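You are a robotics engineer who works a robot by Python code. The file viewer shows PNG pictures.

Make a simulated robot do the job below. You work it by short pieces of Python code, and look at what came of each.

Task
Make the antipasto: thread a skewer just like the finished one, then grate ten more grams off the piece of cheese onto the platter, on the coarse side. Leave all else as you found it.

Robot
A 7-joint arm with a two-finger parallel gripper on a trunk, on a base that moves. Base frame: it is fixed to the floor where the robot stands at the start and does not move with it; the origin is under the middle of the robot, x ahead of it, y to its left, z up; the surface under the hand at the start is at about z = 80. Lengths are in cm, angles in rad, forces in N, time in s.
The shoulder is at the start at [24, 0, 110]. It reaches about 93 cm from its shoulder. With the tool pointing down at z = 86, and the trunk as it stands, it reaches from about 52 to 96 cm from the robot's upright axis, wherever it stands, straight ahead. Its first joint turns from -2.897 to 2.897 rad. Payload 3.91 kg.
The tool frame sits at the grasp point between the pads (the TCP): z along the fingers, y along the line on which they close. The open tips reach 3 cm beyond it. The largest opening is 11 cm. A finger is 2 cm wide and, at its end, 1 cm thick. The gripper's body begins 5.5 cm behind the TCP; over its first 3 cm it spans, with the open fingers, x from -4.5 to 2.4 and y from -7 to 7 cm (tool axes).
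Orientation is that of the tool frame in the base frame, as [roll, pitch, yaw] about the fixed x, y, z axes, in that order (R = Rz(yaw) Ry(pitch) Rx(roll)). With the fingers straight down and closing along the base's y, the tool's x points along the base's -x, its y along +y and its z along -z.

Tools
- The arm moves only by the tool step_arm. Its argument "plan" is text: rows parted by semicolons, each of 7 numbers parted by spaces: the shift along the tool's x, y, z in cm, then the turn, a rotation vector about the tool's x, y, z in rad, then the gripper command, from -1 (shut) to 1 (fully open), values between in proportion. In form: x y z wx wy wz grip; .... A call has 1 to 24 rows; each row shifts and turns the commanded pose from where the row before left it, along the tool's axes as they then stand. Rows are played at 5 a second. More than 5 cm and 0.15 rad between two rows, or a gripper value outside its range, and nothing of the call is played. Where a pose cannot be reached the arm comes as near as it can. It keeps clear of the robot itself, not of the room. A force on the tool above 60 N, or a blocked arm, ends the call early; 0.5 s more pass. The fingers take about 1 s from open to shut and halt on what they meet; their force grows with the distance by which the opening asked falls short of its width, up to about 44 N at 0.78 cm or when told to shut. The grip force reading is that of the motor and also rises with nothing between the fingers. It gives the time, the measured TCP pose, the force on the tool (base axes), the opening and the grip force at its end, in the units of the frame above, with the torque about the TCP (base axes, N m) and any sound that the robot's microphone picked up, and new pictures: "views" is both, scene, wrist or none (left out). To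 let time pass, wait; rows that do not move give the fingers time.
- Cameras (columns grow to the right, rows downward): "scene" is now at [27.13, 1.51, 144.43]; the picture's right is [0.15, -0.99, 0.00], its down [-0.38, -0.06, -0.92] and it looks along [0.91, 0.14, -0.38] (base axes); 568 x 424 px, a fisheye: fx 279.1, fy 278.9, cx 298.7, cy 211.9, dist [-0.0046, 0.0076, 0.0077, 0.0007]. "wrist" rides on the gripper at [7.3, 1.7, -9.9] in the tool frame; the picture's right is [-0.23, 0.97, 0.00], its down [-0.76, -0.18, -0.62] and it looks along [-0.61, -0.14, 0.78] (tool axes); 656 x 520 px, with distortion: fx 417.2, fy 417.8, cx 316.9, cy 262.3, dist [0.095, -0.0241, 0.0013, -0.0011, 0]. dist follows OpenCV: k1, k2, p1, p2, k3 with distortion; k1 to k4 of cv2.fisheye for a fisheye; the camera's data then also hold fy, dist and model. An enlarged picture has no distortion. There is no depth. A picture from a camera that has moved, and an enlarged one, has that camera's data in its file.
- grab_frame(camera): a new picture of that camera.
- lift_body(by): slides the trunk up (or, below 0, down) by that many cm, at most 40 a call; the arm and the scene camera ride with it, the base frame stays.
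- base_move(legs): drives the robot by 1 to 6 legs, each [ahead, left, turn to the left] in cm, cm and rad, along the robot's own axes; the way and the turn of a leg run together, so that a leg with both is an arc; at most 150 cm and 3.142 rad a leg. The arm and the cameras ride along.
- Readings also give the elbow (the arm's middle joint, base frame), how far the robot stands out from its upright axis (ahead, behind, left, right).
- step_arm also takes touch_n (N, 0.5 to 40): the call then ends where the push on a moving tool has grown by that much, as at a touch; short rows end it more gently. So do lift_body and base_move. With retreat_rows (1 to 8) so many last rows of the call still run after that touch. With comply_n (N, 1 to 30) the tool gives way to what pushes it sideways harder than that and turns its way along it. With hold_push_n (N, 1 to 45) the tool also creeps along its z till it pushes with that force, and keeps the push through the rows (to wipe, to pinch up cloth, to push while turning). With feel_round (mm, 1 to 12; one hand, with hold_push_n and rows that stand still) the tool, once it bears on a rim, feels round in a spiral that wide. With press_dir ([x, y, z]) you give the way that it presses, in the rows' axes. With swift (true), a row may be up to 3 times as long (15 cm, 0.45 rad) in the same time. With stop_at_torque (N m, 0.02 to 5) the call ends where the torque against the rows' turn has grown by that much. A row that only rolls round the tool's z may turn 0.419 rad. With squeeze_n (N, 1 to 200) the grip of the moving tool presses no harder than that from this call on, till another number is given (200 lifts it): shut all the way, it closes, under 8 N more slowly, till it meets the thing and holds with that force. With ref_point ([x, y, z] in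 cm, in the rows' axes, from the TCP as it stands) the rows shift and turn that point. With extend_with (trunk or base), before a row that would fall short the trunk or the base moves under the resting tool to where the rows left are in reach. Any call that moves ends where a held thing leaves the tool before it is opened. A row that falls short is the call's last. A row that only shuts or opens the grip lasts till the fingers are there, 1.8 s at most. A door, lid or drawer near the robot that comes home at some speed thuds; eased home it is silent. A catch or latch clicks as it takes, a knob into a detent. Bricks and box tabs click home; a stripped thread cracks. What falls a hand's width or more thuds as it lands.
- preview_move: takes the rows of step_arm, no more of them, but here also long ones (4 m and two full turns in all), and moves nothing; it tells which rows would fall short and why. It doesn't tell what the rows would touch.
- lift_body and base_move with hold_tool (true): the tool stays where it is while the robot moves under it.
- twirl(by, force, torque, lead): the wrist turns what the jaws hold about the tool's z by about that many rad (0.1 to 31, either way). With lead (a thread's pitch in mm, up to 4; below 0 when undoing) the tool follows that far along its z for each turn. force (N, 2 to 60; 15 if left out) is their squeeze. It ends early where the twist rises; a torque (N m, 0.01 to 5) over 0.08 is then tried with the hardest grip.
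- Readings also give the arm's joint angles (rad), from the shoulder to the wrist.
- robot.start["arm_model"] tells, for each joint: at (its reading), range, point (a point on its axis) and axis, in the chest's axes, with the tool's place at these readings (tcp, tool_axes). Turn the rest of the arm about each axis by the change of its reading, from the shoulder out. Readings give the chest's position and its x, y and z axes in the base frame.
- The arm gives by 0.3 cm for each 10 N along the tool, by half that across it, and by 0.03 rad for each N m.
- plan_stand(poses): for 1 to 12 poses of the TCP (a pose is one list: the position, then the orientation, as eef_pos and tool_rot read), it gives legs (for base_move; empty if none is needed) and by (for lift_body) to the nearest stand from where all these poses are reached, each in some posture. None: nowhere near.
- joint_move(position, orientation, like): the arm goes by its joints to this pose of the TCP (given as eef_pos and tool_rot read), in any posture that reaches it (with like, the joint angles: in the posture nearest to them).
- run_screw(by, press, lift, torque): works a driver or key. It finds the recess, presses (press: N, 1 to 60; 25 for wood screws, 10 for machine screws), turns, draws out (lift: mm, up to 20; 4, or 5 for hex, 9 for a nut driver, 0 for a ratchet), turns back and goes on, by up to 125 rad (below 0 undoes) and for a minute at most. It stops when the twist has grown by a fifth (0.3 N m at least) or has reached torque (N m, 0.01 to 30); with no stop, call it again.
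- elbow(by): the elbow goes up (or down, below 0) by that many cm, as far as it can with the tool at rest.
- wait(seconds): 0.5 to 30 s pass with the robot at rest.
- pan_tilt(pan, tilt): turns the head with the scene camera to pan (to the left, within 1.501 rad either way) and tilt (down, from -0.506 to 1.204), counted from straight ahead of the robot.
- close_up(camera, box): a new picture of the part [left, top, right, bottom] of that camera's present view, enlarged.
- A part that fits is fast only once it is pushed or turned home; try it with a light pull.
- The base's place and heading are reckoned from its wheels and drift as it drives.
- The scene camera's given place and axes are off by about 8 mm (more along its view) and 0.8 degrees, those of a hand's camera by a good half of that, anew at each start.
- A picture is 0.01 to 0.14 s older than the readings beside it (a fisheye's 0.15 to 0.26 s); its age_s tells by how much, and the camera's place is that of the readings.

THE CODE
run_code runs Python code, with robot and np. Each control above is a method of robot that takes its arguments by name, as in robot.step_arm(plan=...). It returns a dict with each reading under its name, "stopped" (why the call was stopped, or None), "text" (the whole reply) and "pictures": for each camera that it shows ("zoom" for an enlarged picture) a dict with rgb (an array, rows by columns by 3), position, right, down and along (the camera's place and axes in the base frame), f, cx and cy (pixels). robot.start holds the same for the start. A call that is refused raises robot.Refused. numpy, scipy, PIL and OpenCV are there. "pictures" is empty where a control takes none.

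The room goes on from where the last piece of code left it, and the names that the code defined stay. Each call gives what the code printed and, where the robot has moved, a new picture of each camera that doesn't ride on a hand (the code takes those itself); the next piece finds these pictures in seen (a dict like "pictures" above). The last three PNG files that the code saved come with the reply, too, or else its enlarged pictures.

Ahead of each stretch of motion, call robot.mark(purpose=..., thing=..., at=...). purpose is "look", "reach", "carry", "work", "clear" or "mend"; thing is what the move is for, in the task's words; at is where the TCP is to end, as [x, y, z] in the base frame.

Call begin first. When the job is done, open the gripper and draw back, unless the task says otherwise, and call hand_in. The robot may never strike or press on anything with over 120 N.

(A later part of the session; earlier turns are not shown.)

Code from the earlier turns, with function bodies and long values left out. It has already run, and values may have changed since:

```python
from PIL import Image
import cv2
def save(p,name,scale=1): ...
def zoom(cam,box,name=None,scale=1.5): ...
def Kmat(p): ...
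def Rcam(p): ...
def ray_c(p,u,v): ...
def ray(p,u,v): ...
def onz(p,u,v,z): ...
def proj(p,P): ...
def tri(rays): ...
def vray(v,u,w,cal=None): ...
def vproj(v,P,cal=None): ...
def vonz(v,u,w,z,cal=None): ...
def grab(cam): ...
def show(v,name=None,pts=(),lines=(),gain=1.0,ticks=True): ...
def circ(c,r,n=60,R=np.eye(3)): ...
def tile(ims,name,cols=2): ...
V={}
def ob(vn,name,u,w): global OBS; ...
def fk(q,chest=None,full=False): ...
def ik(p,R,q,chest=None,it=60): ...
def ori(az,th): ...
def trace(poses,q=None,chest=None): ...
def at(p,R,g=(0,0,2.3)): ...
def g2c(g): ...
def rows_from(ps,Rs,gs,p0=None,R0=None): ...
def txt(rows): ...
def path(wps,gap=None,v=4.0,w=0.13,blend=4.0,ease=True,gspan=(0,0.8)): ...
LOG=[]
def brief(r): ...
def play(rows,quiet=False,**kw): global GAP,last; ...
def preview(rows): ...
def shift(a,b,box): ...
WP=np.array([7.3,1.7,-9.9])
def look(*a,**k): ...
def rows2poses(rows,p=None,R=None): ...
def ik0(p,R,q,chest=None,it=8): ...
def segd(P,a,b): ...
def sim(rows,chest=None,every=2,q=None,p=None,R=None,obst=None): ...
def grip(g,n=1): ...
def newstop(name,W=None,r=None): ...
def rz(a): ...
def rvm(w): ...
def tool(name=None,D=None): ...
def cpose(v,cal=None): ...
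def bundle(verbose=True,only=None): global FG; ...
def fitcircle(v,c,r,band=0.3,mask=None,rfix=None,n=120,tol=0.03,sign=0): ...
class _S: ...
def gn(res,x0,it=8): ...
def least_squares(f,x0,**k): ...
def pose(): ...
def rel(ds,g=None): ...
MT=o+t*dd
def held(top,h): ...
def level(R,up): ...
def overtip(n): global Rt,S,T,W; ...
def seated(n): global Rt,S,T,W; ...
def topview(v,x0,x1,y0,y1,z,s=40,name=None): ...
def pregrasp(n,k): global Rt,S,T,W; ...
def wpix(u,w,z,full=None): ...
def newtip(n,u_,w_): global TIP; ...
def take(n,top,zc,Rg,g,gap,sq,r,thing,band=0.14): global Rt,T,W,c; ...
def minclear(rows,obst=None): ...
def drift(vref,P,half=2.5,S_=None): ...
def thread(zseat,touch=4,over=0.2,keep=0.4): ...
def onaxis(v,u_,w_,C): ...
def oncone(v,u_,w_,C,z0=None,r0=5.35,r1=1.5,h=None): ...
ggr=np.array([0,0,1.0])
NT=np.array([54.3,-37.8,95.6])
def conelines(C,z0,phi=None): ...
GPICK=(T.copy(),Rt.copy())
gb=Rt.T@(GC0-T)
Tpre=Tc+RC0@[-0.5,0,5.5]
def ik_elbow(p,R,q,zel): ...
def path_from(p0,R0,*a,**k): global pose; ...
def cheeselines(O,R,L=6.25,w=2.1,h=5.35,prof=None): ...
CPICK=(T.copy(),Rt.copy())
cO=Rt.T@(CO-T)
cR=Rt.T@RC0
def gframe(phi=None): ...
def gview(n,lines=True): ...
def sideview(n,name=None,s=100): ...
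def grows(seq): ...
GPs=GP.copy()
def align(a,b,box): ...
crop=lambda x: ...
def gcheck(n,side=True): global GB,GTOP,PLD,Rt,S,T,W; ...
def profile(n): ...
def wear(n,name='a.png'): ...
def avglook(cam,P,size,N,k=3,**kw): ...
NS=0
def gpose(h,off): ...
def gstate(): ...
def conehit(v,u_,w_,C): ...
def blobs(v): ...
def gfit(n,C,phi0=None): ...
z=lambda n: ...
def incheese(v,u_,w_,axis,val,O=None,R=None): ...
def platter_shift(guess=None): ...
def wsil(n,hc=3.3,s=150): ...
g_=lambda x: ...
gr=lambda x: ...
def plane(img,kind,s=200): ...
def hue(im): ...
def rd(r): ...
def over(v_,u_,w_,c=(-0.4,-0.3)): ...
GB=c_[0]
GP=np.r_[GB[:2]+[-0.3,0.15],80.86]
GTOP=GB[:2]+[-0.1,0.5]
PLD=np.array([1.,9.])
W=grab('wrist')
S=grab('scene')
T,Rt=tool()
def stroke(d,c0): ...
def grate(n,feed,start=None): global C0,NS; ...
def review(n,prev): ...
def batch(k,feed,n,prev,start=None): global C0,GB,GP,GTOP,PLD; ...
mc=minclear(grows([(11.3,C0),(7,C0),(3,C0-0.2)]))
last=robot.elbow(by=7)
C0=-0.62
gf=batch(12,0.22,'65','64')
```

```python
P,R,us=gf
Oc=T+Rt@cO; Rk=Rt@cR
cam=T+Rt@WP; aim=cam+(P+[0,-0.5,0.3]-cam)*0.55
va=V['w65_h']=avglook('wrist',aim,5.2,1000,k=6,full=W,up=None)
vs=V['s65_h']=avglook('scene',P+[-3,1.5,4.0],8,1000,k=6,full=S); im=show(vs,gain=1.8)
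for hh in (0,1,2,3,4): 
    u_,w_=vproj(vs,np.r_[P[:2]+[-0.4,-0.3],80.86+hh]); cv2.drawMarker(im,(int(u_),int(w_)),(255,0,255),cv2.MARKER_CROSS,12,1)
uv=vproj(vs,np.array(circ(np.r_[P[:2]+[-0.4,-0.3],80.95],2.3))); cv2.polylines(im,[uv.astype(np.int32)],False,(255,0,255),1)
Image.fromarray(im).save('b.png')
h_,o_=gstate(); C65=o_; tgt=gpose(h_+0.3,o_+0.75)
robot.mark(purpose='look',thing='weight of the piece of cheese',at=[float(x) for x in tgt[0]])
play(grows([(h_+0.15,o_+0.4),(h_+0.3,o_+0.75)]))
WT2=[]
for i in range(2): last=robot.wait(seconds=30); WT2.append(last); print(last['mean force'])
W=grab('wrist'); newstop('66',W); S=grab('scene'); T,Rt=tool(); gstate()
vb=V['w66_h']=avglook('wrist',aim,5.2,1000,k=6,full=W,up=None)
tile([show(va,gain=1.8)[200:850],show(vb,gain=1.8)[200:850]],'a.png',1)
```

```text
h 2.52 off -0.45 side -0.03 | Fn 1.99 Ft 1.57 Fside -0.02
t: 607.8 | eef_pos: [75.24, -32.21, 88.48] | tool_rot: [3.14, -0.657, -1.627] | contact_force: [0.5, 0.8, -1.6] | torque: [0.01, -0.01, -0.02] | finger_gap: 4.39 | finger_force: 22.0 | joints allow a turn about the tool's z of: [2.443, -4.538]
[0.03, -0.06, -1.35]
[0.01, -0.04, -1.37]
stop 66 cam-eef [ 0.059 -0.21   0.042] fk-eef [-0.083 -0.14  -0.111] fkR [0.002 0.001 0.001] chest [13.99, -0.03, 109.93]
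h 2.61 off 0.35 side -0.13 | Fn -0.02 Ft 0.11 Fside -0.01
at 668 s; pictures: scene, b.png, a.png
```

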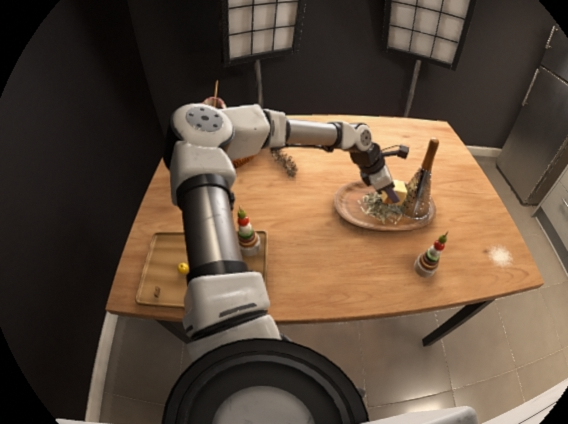

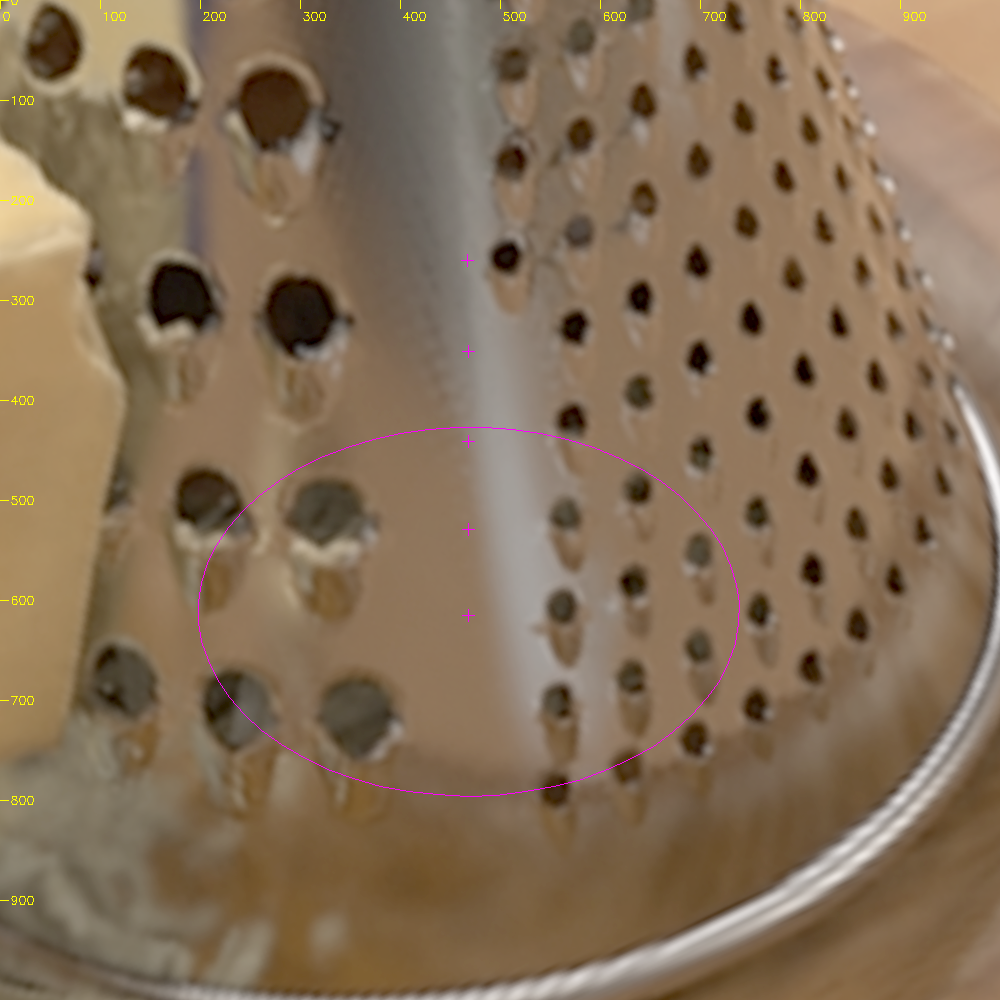

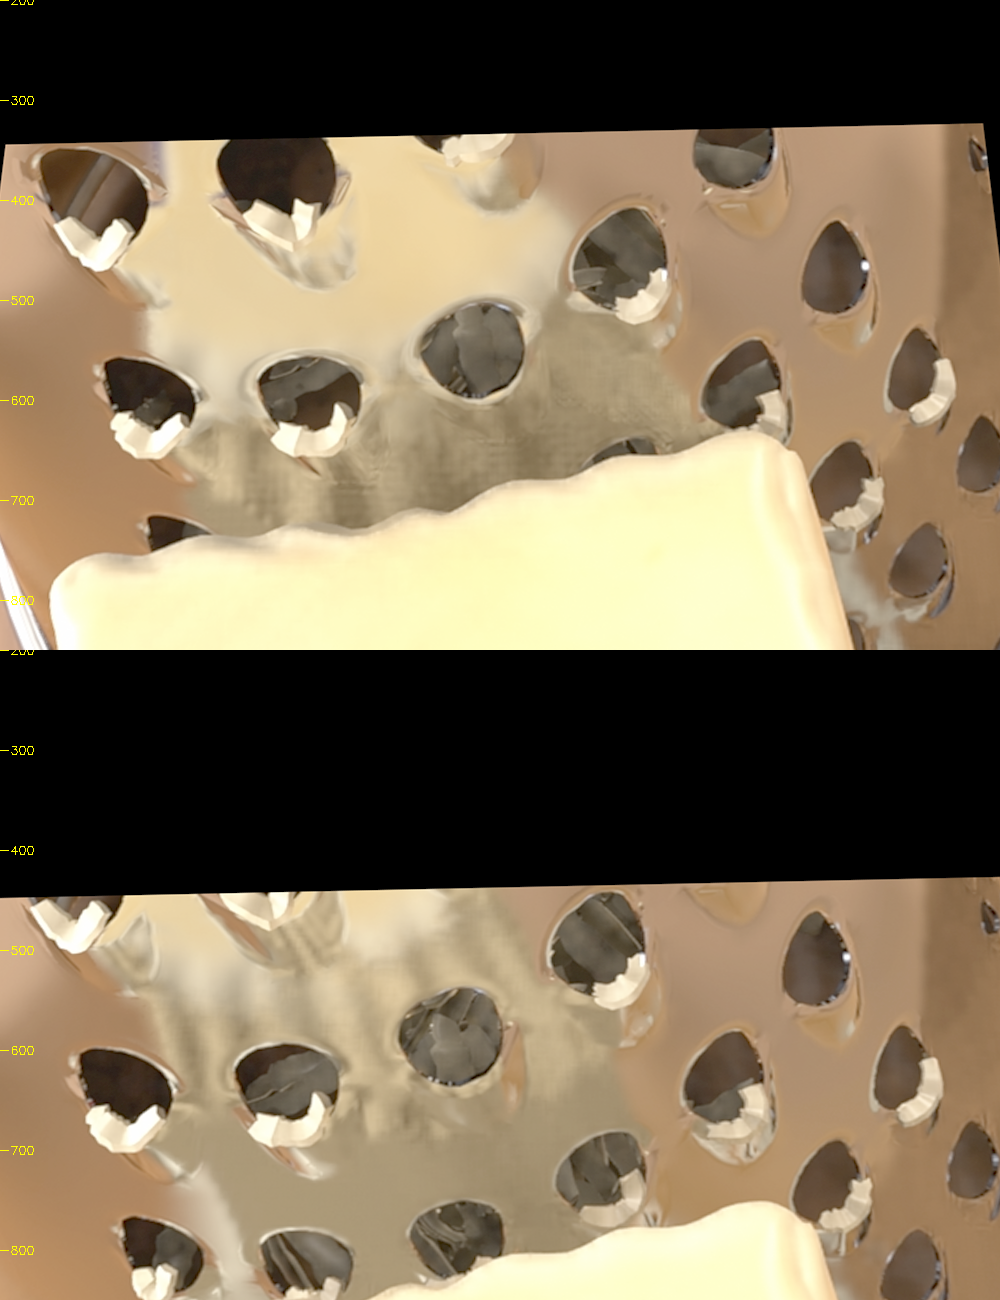

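```python
def pat(v_,c,r=65,s=3):
    im=v_['rgb'][c[1]-r:c[1]+r,c[0]-r:c[0]+r].astype(np.float32); im=np.clip(255*(im/95.)**0.7,0,255).astype(np.uint8)
    return cv2.resize(im,None,fx=s,fy=s,interpolation=cv2.INTER_CUBIC)
ca=[(310,595),(472,550),(618,460),(742,588)]; cb=[(287,632),(450,587),(597,495),(722,625)]
tile([pat(va,c) for c in ca]+[pat(vb,c) for c in cb],'a.png',4)
# sharper side outline, clear of the grater
Oc=T+Rt@cO; Rk=Rt@cR
v=V['s66_side']=avglook('scene',Oc+Rk@[3.3,-2,2.7],9,1000,k=5,full=S)
s=130; us_=np.arange(-1,7.5,1/s);hs=np.arange(6.5,-1,-1/s);U,Hh=np.meshgrid(us_,hs)
uv=vproj(v,Oc+np.dstack([U,0*U-2.22,Hh])@Rk.T).astype(np.float32); im=np.ascontiguousarray(g_(cv2.remap(v['rgb'],uv[...,0],uv[...,1],cv2.INTER_CUBIC)))
for a in range(0,8):
    for b in range(0,7): cv2.drawMarker(im,(int((a+1)*s),int((6.5-b)*s)),(0,255,255),cv2.MARKER_CROSS,7,1)
Image.fromarray(im).save('b.png')
for n in ['37','38','39','40','41','42','43','44','47','48','49','50','52','53','54','55','56','57','63','64','65']:
    T_,R_=tool(n); Oc_=T_+R_@cO; Rk_=R_@cR; e_=Oc_+Rk_@[6.3,0,0]; pit=-np.degrees(np.arcsin(Rk_[2,0])); d_=np.r_[Rk_[:2,0],0]/np.linalg.norm(Rk_[:2,0])
    C_=e_+d_*(5.35-0.25*(e_[2]-80.86)); C_[2]=80.9
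    print('pitch %.1f h %.1f'%(pit,e_[2]-80.86),end=' ')
    try: gfit(n,C_)
    except Exception as ex: print(ex)
```

```text
pitch 13.9 h 9.2 37 holes 2 cost 0.7 base [ 76.621 -40.311  80.879] tilt [-0.6 -0.1] phi 119 cone at u (bottom, top of face) 6.23 6.22
pitch 14.3 h 3.2 38 holes 14 cost 12.8 base [ 75.34  -42.128  80.818] tilt [0.8 0.7] phi 88 cone at u (bottom, top of face) 6.65 6.68
pitch 14.1 h 3.3 39 holes 15 cost 18.5 base [ 75.074 -42.585  80.798] tilt [0.4 0.2] phi 90 cone at u (bottom, top of face) 6.66 6.69
pitch 14.0 h 3.4 40 holes 16 cost 19.0 base [ 74.911 -43.284  80.96 ] tilt [0.  2.1] phi 91 cone at u (bottom, top of face) 6.66 6.67
pitch 14.3 h 3.3 41 holes 16 cost 17.1 base [ 75.032 -43.803  80.97 ] tilt [-1.   1.4] phi 92 cone at u (bottom, top of face) 6.71 6.65
pitch 14.4 h 9.3 42 holes 6 cost 3.5 base [ 75.453 -43.195  80.929] tilt [1.7 0.2] phi 105 cone at u (bottom, top of face) 7.05 7.12
pitch 14.5 h 4.1 43 holes 15 cost 14.0 base [ 75.052 -43.915  80.983] tilt [0.1 1.4] phi 98 cone at u (bottom, top of face) 6.60 6.59
pitch 14.0 h 9.5 44 holes 7 cost 14.6 base [ 75.37  -43.16   80.763] tilt [-0.5 -1.6] phi 108 cone at u (bottom, top of face) 6.55 6.55
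pitch 0.1 h 10.7 47 holes 0 cost 0.0 base [ 75.276 -43.855  80.9  ] tilt [0. 0.] phi 80 cone at u (bottom, top of face) 6.45 7.18
pitch -0.0 h 3.1 48 holes 14 cost 9.2 base [ 75.019 -44.496  80.954] tilt [0.4 0.9] phi 99 cone at u (bottom, top of face) 6.61 7.36
pitch 0.1 h 3.0 49 holes 14 cost 9.0 base [ 74.873 -45.071  80.975] tilt [-0.6  1.3] phi 98 cone at u (bottom, top of face) 6.62 7.31
pitch -0.3 h 12.1 zero-size array to reduction operation minimum which has no identity
pitch 12.7 h 3.3 52 holes 15 cost 9.4 base [ 74.921 -45.158  80.868] tilt [-1.   1.4] phi 98 cone at u (bottom, top of face) 6.56 6.59
pitch 12.3 h 3.1 53 holes 15 cost 12.2 base [ 74.853 -45.577  80.927] tilt [-1.6  1.4] phi 98 cone at u (bottom, top of face) 6.60 6.61
pitch 12.6 h 3.5 54 holes 14 cost 11.0 base [ 74.825 -46.394  80.915] tilt [-0.9  1.4] phi 98 cone at u (bottom, top of face) 6.51 6.54
pitch 12.6 h 2.8 55 holes 14 cost 11.6 base [ 74.901 -47.177  80.851] tilt [-1.4  1.2] phi 98 cone at u (bottom, top of face) 6.48 6.49
pitch 12.6 h 2.9 56 holes 13 cost 5.9 base [ 74.846 -48.684  80.933] tilt [-1.3  0.8] phi 98 cone at u (bottom, top of face) 6.34 6.36
pitch 12.7 h 2.9 57 holes 14 cost 14.5 base [ 74.609 -50.836  81.013] tilt [-1.6  1.2] phi 97 cone at u (bottom, top of face) 6.28 6.27
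pitch 12.5 h 2.6 63 holes 14 cost 12.7 base [ 75.031 -36.434  81.016] tilt [-2.   1.3] phi 94 cone at u (bottom, top of face) 6.20 6.18
pitch 12.5 h 2.1 64 holes 10 cost 8.9 base [ 75.059 -39.239  80.895] tilt [ 1.  -1.8] phi 110 cone at u (bottom, top of face) 5.85 5.99
pitch 12.6 h 2.4 65 holes 6 cost 9.0 base [ 74.452 -42.62   81.217] tilt [1.5 1.5] phi 103 cone at u (bottom, top of face) 6.74 6.90
at 668 s; pictures: a.png, b.png
```

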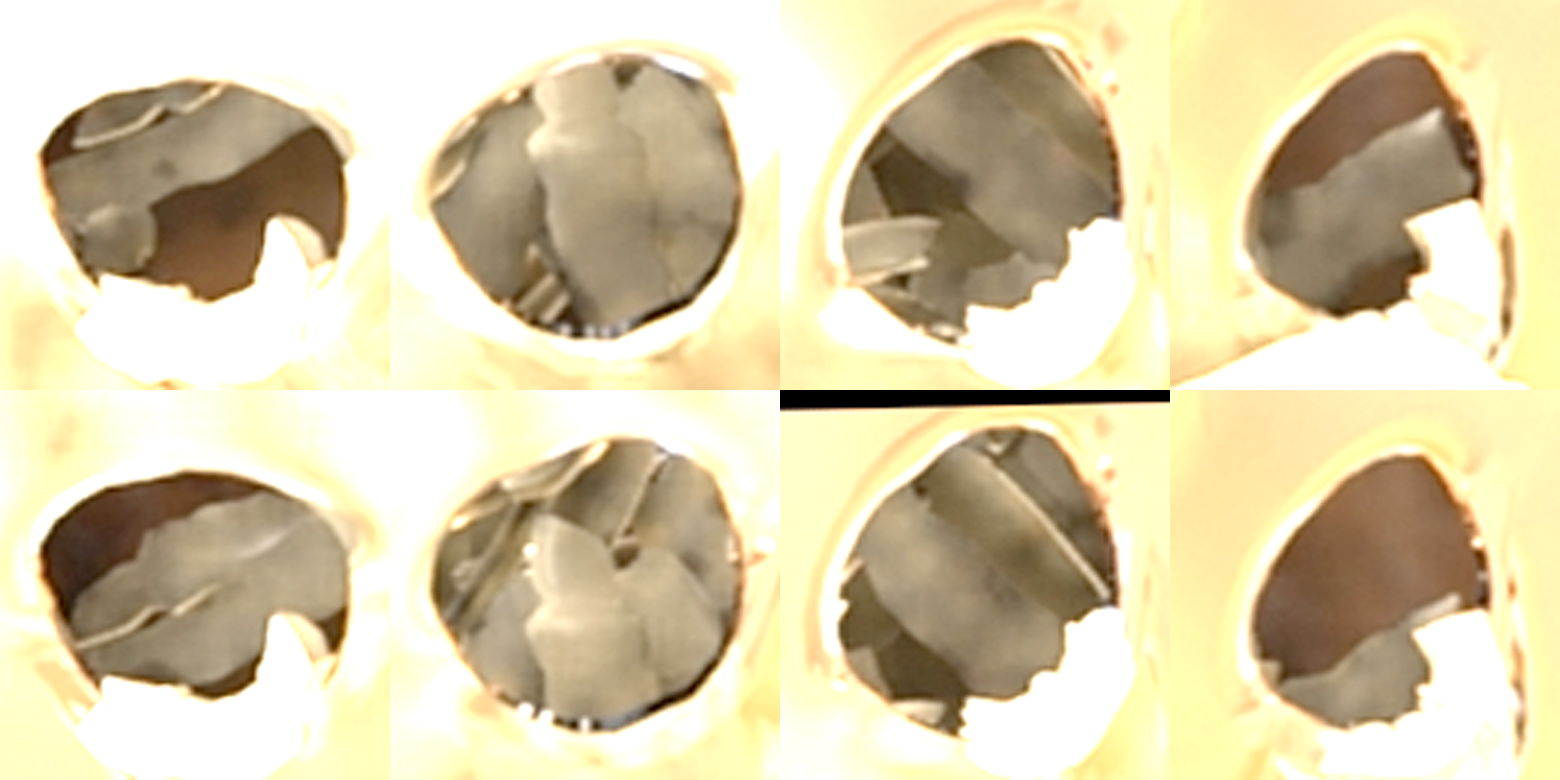

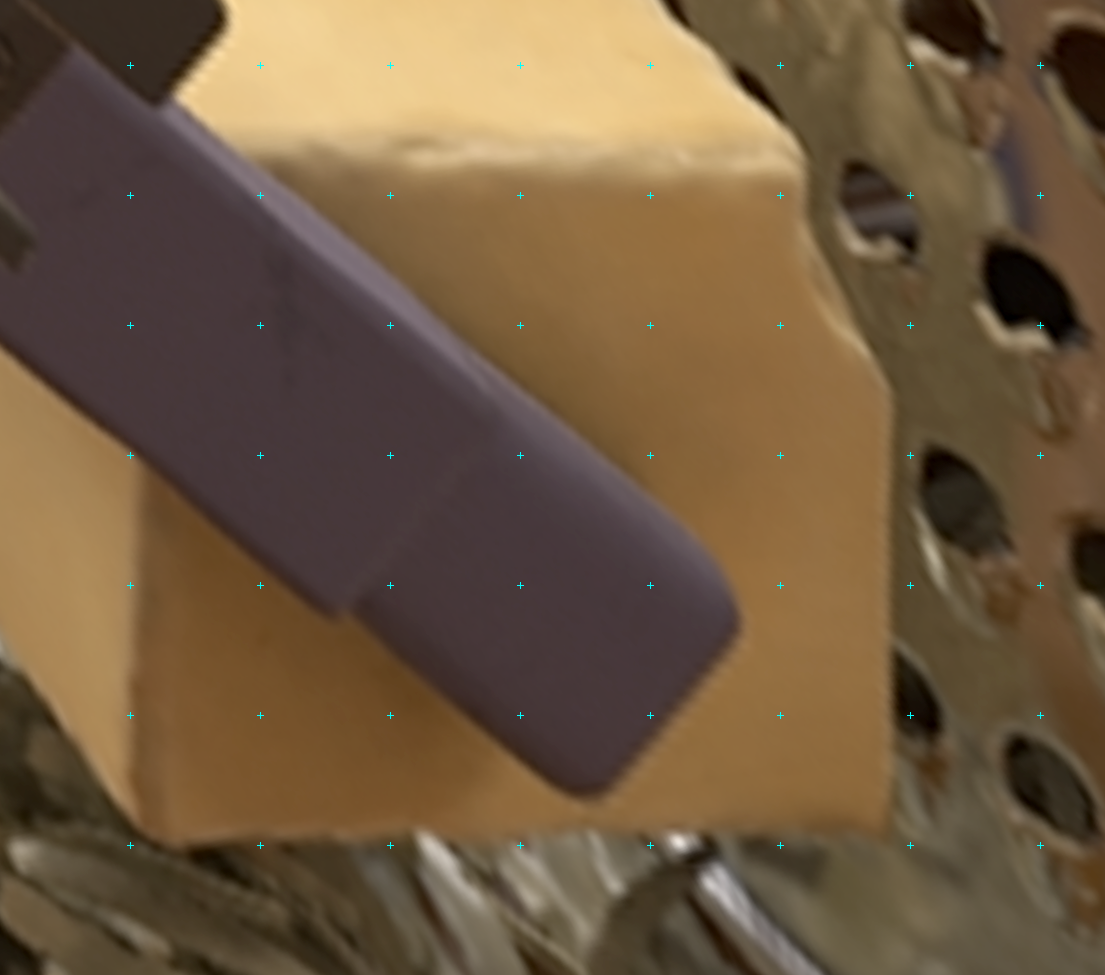

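```python
print(CPICK,Tpre); 
for i in (41,42,43,44,45): print(i,LOG[i]['t'],LOG[i]['eef_pos'],LOG[i]['tool_rot'],LOG[i]['joint angles'],LOG[i]['elbow'],[ (k,LOG[i][k]) for k in LOG[i] if 'chest' in k and 'pos' in k])
T0,R0=pose(); Tc,Rc_=CPICK
wps=[(T0+[-1,3.5,4],R0),(np.array([68,-23,95.5]),ori(-55,30)),(Tc+[0,0,6],Rc_),(Tc+[0,0,1.0],Rc_)]
rows=path(wps,v=3.0,w=0.12,blend=1.5); print(len(rows))
sim(rows,every=2,obst=[MT,NT]); print(minclear(rows,np.r_[GTOP,104.5]))
print(robot.preview_move(plan=txt(rows[:24]))['text'])
```

```text
(array([ 56.871, -21.112,  83.8  ]), array([[ 0.639,  0.071,  0.766],
       [ 0.046, -0.997,  0.055],
       [ 0.768, -0.   , -0.641]])) [ 56.469 -21.115  89.56 ]
41 138.5 [75.9, -40.45, 101.56] [3.136, -1.05, -1.65] [-0.316, 1.428, 1.37, 1.473, 1.124, 0.871, 0.705] [59.05, 7.64, 105.65] [('chest position', [14.02, -0.04, 109.97])]
42 144.2 [56.57, -21.07, 89.73] [-3.14, -0.874, 0.062] [-0.236, 1.855, 1.951, 2.52, 2.318, 1.768, -2.409] [58.71, 5.25, 119.09] [('chest position', [14.02, -0.04, 109.95])]
43 155.1 [56.84, -21.16, 83.77] [3.14, -0.875, 0.072] [-0.171, 1.758, 2.124, 2.452, 2.461, 1.759, -2.475] [59.65, 3.12, 114.92] [('chest position', [14.02, -0.04, 109.94])]
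44 158.9 [76.56, -33.04, 95.04] [3.133, -0.631, -1.614] [-0.38, 1.587, 1.548, 1.511, 1.225, 1.049, 0.571] [58.85, 10.2, 110.46] [('chest position', [14.03, -0.05, 109.92])]
45 177.1 [76.2, -33.14, 89.12] [-3.139, -0.625, -1.628] [-0.384, 1.513, 1.62, 1.524, 1.292, 0.977, 0.597] [58.73, 10.18, 107.99] [('chest position', [14.04, -0.04, 109.92])]
20
0 [ 75.  -31.4  89.5] [-0.38  1.84  1.97  1.6   0.77  0.66  0.84] e0.0 elbow [ 58.  10. 118.] ['up 23 fore 18 hand 28 cam 39', 'up 48 fore 30 hand 23 cam 22']
2 [ 73.4 -28.   92.9] [-0.48  1.97  1.95  1.75  0.75  0.61  0.73] e0.0 elbow [ 55.  13. 123.] ['up 28 fore 20 hand 26 cam 36', 'up 50 fore 32 hand 22 cam 23']
4 [ 71.3 -26.   93.9] [-0.51  2.16  2.02  1.93  0.83  0.44  0.37] e0.0 elbow [ 52.  12. 129.] ['up 33 fore 23 hand 25 cam 35', 'up 50 fore 31 hand 21 cam 22']
6 [ 69.1 -24.   95. ] [-0.61  2.16  1.89  2.07  1.31  0.52 -0.29] e0.0 elbow [ 51.  15. 129.] ['up 34 fore 24 hand 25 cam 34', 'up 51 fore 30 hand 20 cam 22']
8 [ 66.8 -22.8  94.9] [-0.65  2.16  1.83  2.22  1.7   0.62 -0.88] e0.0 elbow [ 50.  16. 129.] ['up 35 fore 25 hand 25 cam 33', 'up 51 fore 29 hand 20 cam 22']
10 [ 64.4 -22.4  93.7] [-0.63  2.13  1.83  2.36  2.07  0.8  -1.43] e0.0 elbow [ 51.  15. 128.] ['up 34 fore 25 hand 26 cam 32', 'up 51 fore 26 hand 18 cam 20']
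12 [ 62.  -22.   92.4] [-0.54  2.07  1.85  2.46  2.26  1.09 -1.81] e0.0 elbow [ 53.  14. 126.] ['up 32 fore 25 hand 27 cam 31', 'up 50 fore 24 hand 18 cam 18']
14 [ 59.6 -21.6  91.2] [-0.4   2.01  1.9   2.51  2.32  1.4  -2.12] e0.0 elbow [ 56.  10. 124.] ['up 28 fore 25 hand 28 cam 31', 'up 49 fore 23 hand 17 cam 17']
16 [ 57.2 -21.2  89.8] [-0.24  1.92  1.96  2.52  2.29  1.69 -2.41] e0.0 elbow [ 58.   5. 121.] ['up 25 fore 23 hand 29 cam 31', 'up 47 fore 22 hand 17 cam 17']
18 [ 56.9 -21.1  85.4] [-0.16  1.83  2.1   2.47  2.4   1.73 -2.5 ] e0.0 elbow [ 59.   3. 118.] ['up 21 fore 21 hand 30 cam 31', 'up 45 fore 21 hand 17 cam 15']
19 [ 56.9 -21.1  84.8] [-0.16  1.82  2.12  2.47  2.41  1.73 -2.5 ] e0.0 elbow [ 59.   2. 117.] ['up 21 fore 20 hand 31 cam 31', 'up 44 fore 20 hand 17 cam 15']
[47.972 22.027 16.7    9.982 -0.   ]
every row is in reach
at 668 s; pictures: scene
```

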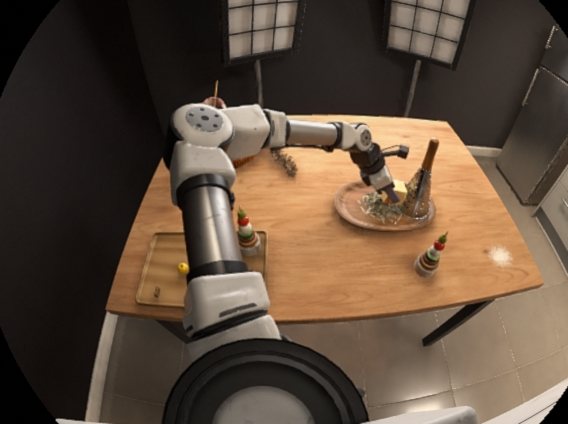

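```python
robot.mark(purpose='carry',thing='piece of cheese',at=[float(x) for x in Tc])
rows=path(wps,v=3.0,w=0.105,blend=1.5); print(len(rows))
play(rows); print(last['joint angles'],last['elbow'])
if not last['stopped'] and np.linalg.norm(pose()[0]-Tc-[0,0,1])<0.6:
    play(path([(Tc+[0,0,-0.25],Rc_)],v=0.35,ease=False),touch_n=2.5)
W=grab('wrist'); newstop('67',W); S=grab('scene'); T,Rt=tool(); print(T,T+Rt@cO,T+Rt@(cO+cR@[5.7,0,0]))
v=V['s67']=look('scene',[62,-24,83],26,N=900,full=S); show(v,'a.png',gain=1.2)
Image.fromarray(W['rgb']).save('b.png')
v=V['s67_pl']=look('scene',[76,-35,90],42,N=1100,full=S); show(v,'c.png',gain=1.2)
```

```text
22
t: 672.7 | eef_pos: [56.68, -21.43, 84.83] | tool_rot: [-3.14, -0.873, 0.067] | contact_force: [-0.6, 0.5, -1.6] | torque: [-0.01, 0.04, 0.02] | finger_gap: 4.39 | finger_force: 22.0 | joints allow a turn about the tool's z of: [5.76, -0.873]
[-0.188, 1.745, 2.077, 2.461, 2.447, 1.785, -2.438] [59.37, 3.7, 114.65]
STOPPED stopped in row 4: the force on the tool changed by as much as was asked; the commanded pose now lies on the row's line, as far along as the tool got
t: 674.2 | eef_pos: [56.91, -21.08, 83.88] | tool_rot: [-3.141, -0.873, 0.079] | contact_force: [0.5, -0.5, -0.1] | torque: [-0.01, -0.01, -0.02] | finger_gap: 4.39 | finger_force: 21.4 | joints allow a turn about the tool's z of: [5.76, -0.873] | stopped in row 4: the force on the tool changed by as much as was asked; the commanded pose now lies on the row's line, as far along as the tool got
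stop 67 cam-eef [-0.038  0.193  0.017] fk-eef [-0.004  0.088  0.022] fkR [ 0.     0.    -0.001] chest [14.06, 0.01, 109.97]
[ 56.897 -21.016  83.886] [ 55.991 -21.084  80.017] [ 61.674 -20.642  80.005]
at 674 s; pictures: scene, a.png, b.png, c.png
```

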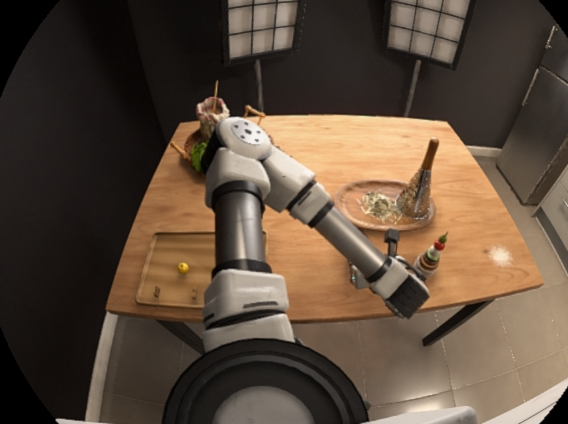

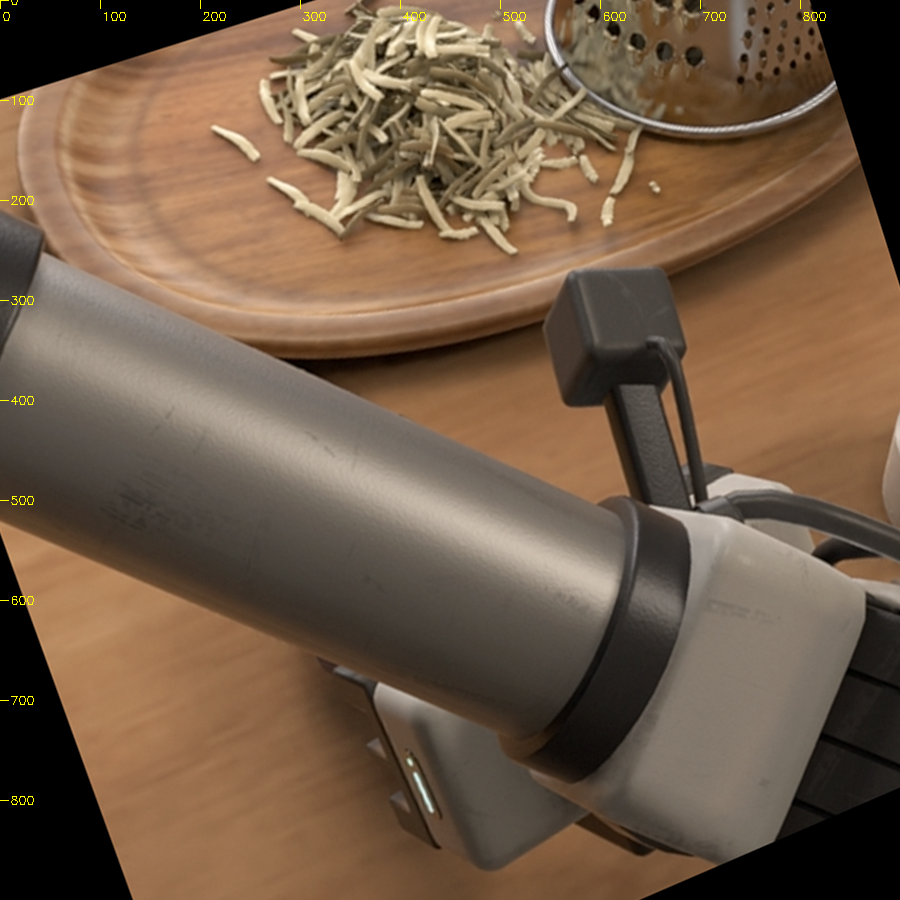

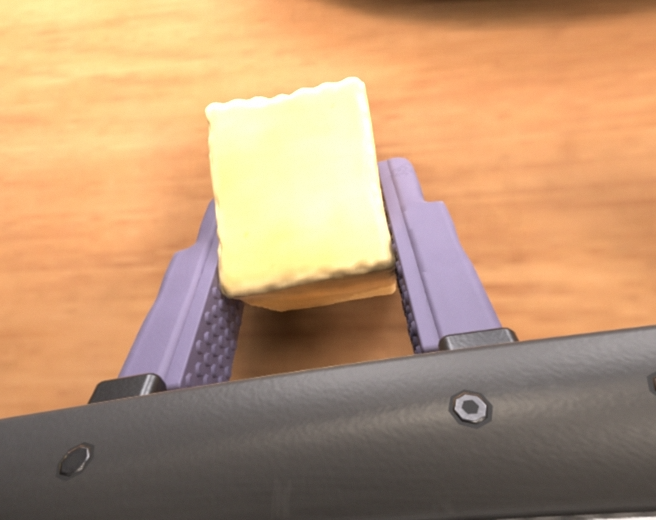

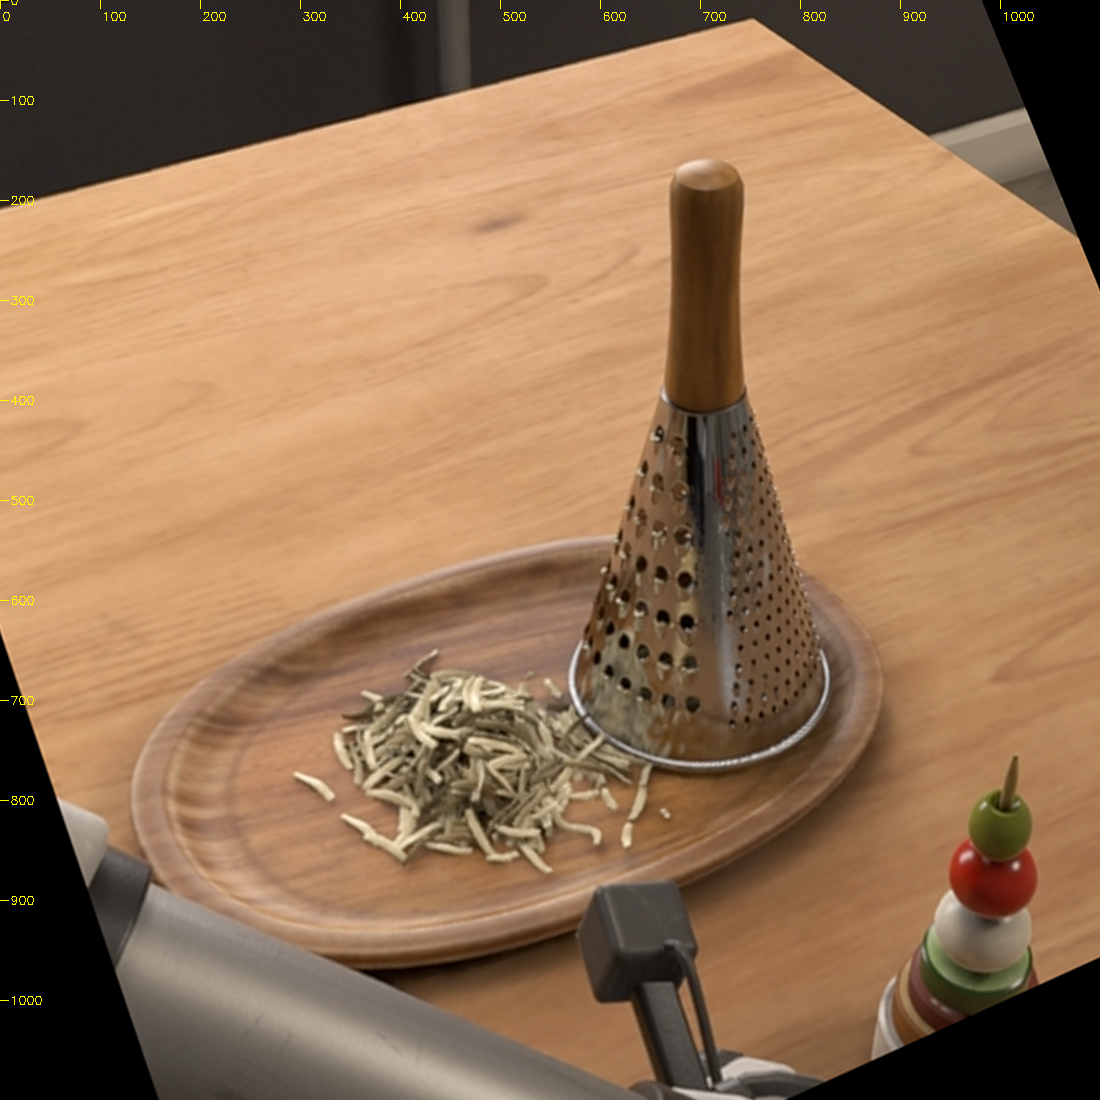

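```python
v=V['s67_ch']=look('scene',GP+[0,3,7.5],22,N=1000,full=S)
c_=fitcircle(v,np.r_[GB[:2],81.06],5.3,0.7,mask=lambda u,w:w>640 and u>430,rfix=5.3); GB=c_[0]; print('base',GB,c_[2])
def gtop(n):
    C=np.r_[GTOP,104.56]; v=V['s%s_top'%n]=look('scene',C,7,N=500,full=S)
    a=np.arange(-3,3,.025); X,Y=np.meshgrid(a,a)
    f=lambda v_,C: cv2.remap(v_['rgb'],*np.moveaxis(vproj(v_,np.dstack([X+C[0],Y+C[1],0*X+104.56])).astype(np.float32),2,0),cv2.INTER_LINEAR)
    m=cv2.matchTemplate(f(v,C),f(V['s35_gr'],GPs)[55:-55,55:-55],cv2.TM_CCOEFF_NORMED); _,mx,_,loc=cv2.minMaxLoc(m); return C[:2]+(np.array(loc)-55)*.025,mx
GTOP,mx=gtop('67'); print(GTOP,mx,GPICK,gb,ggr)
cor=np.array([-0.12,0.1,0.12]); Bs=np.r_[GB[:2],80.86]+cor; Tp=np.r_[GTOP,104.56]+cor*[1.4,1.4,1]; ax=(Tp-Bs)/np.linalg.norm(Tp-Bs); GH=Bs+20.3*ax; print(Bs,ax,GH)
Rg=ori(-86,60); pre=at(GH+[-0.5,7,1.0],Rg,ggr); fin=at(GH,Rg,ggr)
T0,R0=pose()
wps=[(T0+[-0.4,0,7],R0),(np.array([66,-25,98.5]),ori(-45,45)),pre]
rows=path(wps,gap=6.5,v=3.0,w=0.11,blend=1.5); print(len(rows))
sim(rows,every=2,obst=[MT,NT]); print(minclear(rows,Tp))
print(robot.preview_move(plan=txt(rows[:24]))['text'])
for i in range(35,42): print(i,LOG[i]['t'],LOG[i]['eef_pos'],LOG[i]['tool_rot'],LOG[i]['joint angles'],LOG[i]['elbow'],LOG[i]['finger_gap'])
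```

```text
base [ 74.983 -41.661  81.06 ] 27
[ 75.4   -40.957] 0.9906346201896667 (array([100.438, -30.565, 100.631]), array([[ 0.496,  0.002,  0.868],
       [-0.   , -1.   ,  0.002],
       [ 0.868, -0.001, -0.496]])) [-17.565   0.     10.986] [0. 0. 1.]
[ 74.863 -41.561  80.98 ] [0.016 0.031 0.999] [ 75.179 -40.925 101.268]
19
0 [ 56.8 -21.   85.2] [-0.2   1.75  2.06  2.47  2.44  1.79 -2.44] e0.0 elbow [ 60.   4. 115.] ['up 18 fore 18 hand 30 cam 31', 'up 45 fore 21 hand 17 cam 15']
2 [ 56.8 -21.2  91. ] [-0.27  1.85  1.89  2.53  2.3   1.77 -2.35] e0.0 elbow [ 59.   6. 119.] ['up 23 fore 22 hand 29 cam 32', 'up 47 fore 22 hand 17 cam 17']
4 [ 59.2 -22.1  93. ] [-0.42  1.93  1.82  2.53  2.35  1.52 -2.1 ] e0.0 elbow [ 57.  11. 122.] ['up 26 fore 24 hand 29 cam 32', 'up 49 fore 24 hand 16 cam 18']
6 [ 61.6 -23.1  94.9] [-0.56  1.98  1.76  2.5   2.35  1.24 -1.85] e0.0 elbow [ 54.  15. 124.] ['up 29 fore 25 hand 28 cam 32', 'up 50 fore 25 hand 16 cam 19']
8 [ 63.9 -24.1  96.8] [-0.67  2.02  1.71  2.42  2.27  0.94 -1.56] e0.0 elbow [ 52.  17. 125.] ['up 32 fore 25 hand 28 cam 33', 'up 51 fore 27 hand 17 cam 21']
10 [ 66.3 -25.3  98.7] [-0.71  2.08  1.71  2.31  2.1   0.65 -1.24] e0.0 elbow [ 50.  18. 127.] ['up 34 fore 25 hand 27 cam 34', 'up 51 fore 29 hand 18 cam 23']
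12 [ 68.8 -27.6  99.9] [-0.69  2.11  1.78  2.18  1.95  0.36 -0.94] e0.0 elbow [ 50.  17. 128.] ['up 34 fore 24 hand 26 cam 36', 'up 51 fore 30 hand 18 cam 24']
14 [ 71.2 -29.9 101.1] [-0.66  2.    1.77  2.02  1.33  0.28 -0.13] e0.0 elbow [ 52.  17. 124.] ['up 31 fore 22 hand 26 cam 37', 'up 51 fore 32 hand 19 cam 26']
16 [ 73.7 -32.2 102.3] [-0.61  1.67  1.57  1.83  1.13  0.56  0.4 ] e0.0 elbow [ 55.  18. 114.] ['up 22 fore 16 hand 27 cam 39', 'up 50 fore 33 hand 21 cam 28']
18 [ 74.6 -33.1 102.8] [-0.57  1.59  1.51  1.74  1.07  0.66  0.55] e0.0 elbow [ 56.  16. 111.] ['up 19 fore 15 hand 28 cam 39', 'up 50 fore 34 hand 22 cam 29']
[48.627 26.861  8.013 17.    -0.   ]
every row is in reach
35 119.8 [54.82, -36.85, 94.88] [-3.137, -0.518, -1.96] [-0.339, 1.836, 1.669, 2.028, 1.187, 0.88, 0.386] [58.05, 8.26, 119.03] 1.87
36 120.6 [54.87, -36.85, 94.88] [-3.137, -0.518, -1.96] [-0.339, 1.834, 1.669, 2.026, 1.185, 0.88, 0.387] [57.99, 8.64, 119.36] 4.02
37 124.7 [94.78, -30.64, 101.2] [3.131, -1.043, 0.003] [-0.126, 1.737, 1.747, 1.318, 2.414, 1.152, -1.475] [60.03, 0.84, 115.31] 6.38
38 127.5 [100.45, -30.61, 100.56] [-3.14, -1.051, 0.0] [-0.026, 1.686, 1.752, 1.035, 2.398, 1.025, -1.349] [59.73, -2.66, 113.71] 2.44
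39 131.4 [75.95, -40.45, 102.74] [3.137, -1.05, -1.649] [-0.314, 1.447, 1.36, 1.471, 1.115, 0.88, 0.691] [59.0, 7.97, 106.47] 2.44
40 133.8 [75.9, -40.45, 101.57] [3.136, -1.05, -1.65] [-0.316, 1.428, 1.37, 1.471, 1.124, 0.871, 0.705] [59.05, 7.64, 105.65] 2.44
41 138.5 [75.9, -40.45, 101.56] [3.136, -1.05, -1.65] [-0.316, 1.428, 1.37, 1.473, 1.124, 0.871, 0.705] [59.05, 7.64, 105.65] 6.45
at 674 s; pictures: scene, 664_zoom.png, 665_zoom.png
```

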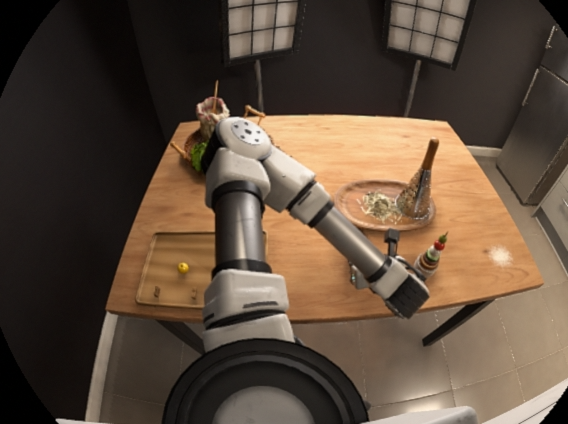

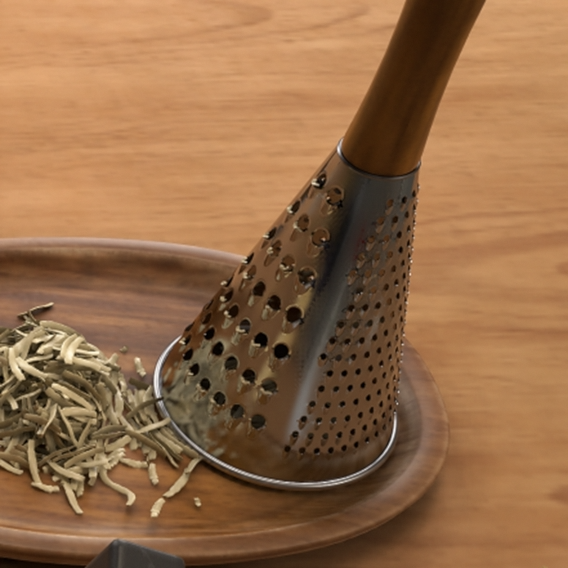

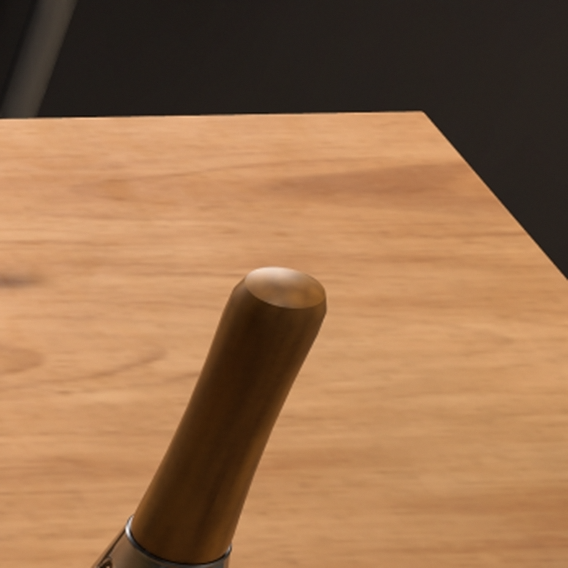

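```python
Rg=ori(-79,60); ap=np.array([np.cos(np.radians(-79)),np.sin(np.radians(-79)),0]); pre=at(GH-6.5*ap+[0,0,1.0],Rg,ggr); fin=at(GH,Rg,ggr)
wps=[(T0+[-0.4,0,7.5],R0),(np.array([65,-25,99]),ori(-42,36)),pre]
robot.mark(purpose='clear',thing='piece of cheese',at=[float(x) for x in T0])
play(grip(6.5),quiet=True)
robot.mark(purpose='reach',thing='grater',at=[float(x) for x in fin[0]])
rows=path(wps,gap=6.5,v=3.0,w=0.11,blend=1.5); print(len(rows),minclear(rows),minclear(rows,NT),minclear(rows,Tp))
play(rows); print(last['joint angles'],last['elbow'])
W=grab('wrist'); newstop('68',W); S=grab('scene'); T,Rt=tool(); print(T)
L=[[Bs,Tp],circ(GH,1.25),circ(Bs+14.6*ax,1.6)]
v=V['s68']=look('scene',GH+[0,3,-2],22,N=800,full=S); a_=show(v,lines=L,gain=1.2)
v=V['w68']=look('wrist',GH+[0,1,-2],18,N=800,full=W,up=None); b_=show(v,lines=L)
tile([a_,b_],'a.png',2)
v=V['s68_cheese']=look('scene',[59,-21,82],16,N=700,full=S); show(v,'b.png',gain=1.2)
print(minclear(path([fin],v=1.5)))
```

```text
19 [18.376 15.373 27.417 30.828 -0.   ] [44.646 20.482 16.064 15.09  -0.   ] [48.585 26.377  7.519 16.612 -0.   ]
t: 679.0 | eef_pos: [73.86, -33.62, 102.68] | tool_rot: [-3.14, -1.053, -1.38] | contact_force: [-0.2, -0.2, 0.7] | torque: [-0.01, -0.02, -0.04] | finger_gap: 6.47 | finger_force: 0.1 | joints allow a turn about the tool's z of: [2.793, -4.538]
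[-0.578, 1.515, 1.457, 1.843, 1.426, 0.654, 0.195] [56.18, 16.64, 108.61]
stop 68 cam-eef [-0.173 -0.059 -0.091] fk-eef [-0.14  -0.077 -0.078] fkR [ 0.002 -0.    -0.001] chest [13.97, 0.03, 110.15]
[ 73.802 -33.64  102.65 ]
[14.258 12.964 28.048 40.025 -0.   ]
at 680 s; pictures: scene, a.png, b.png
```

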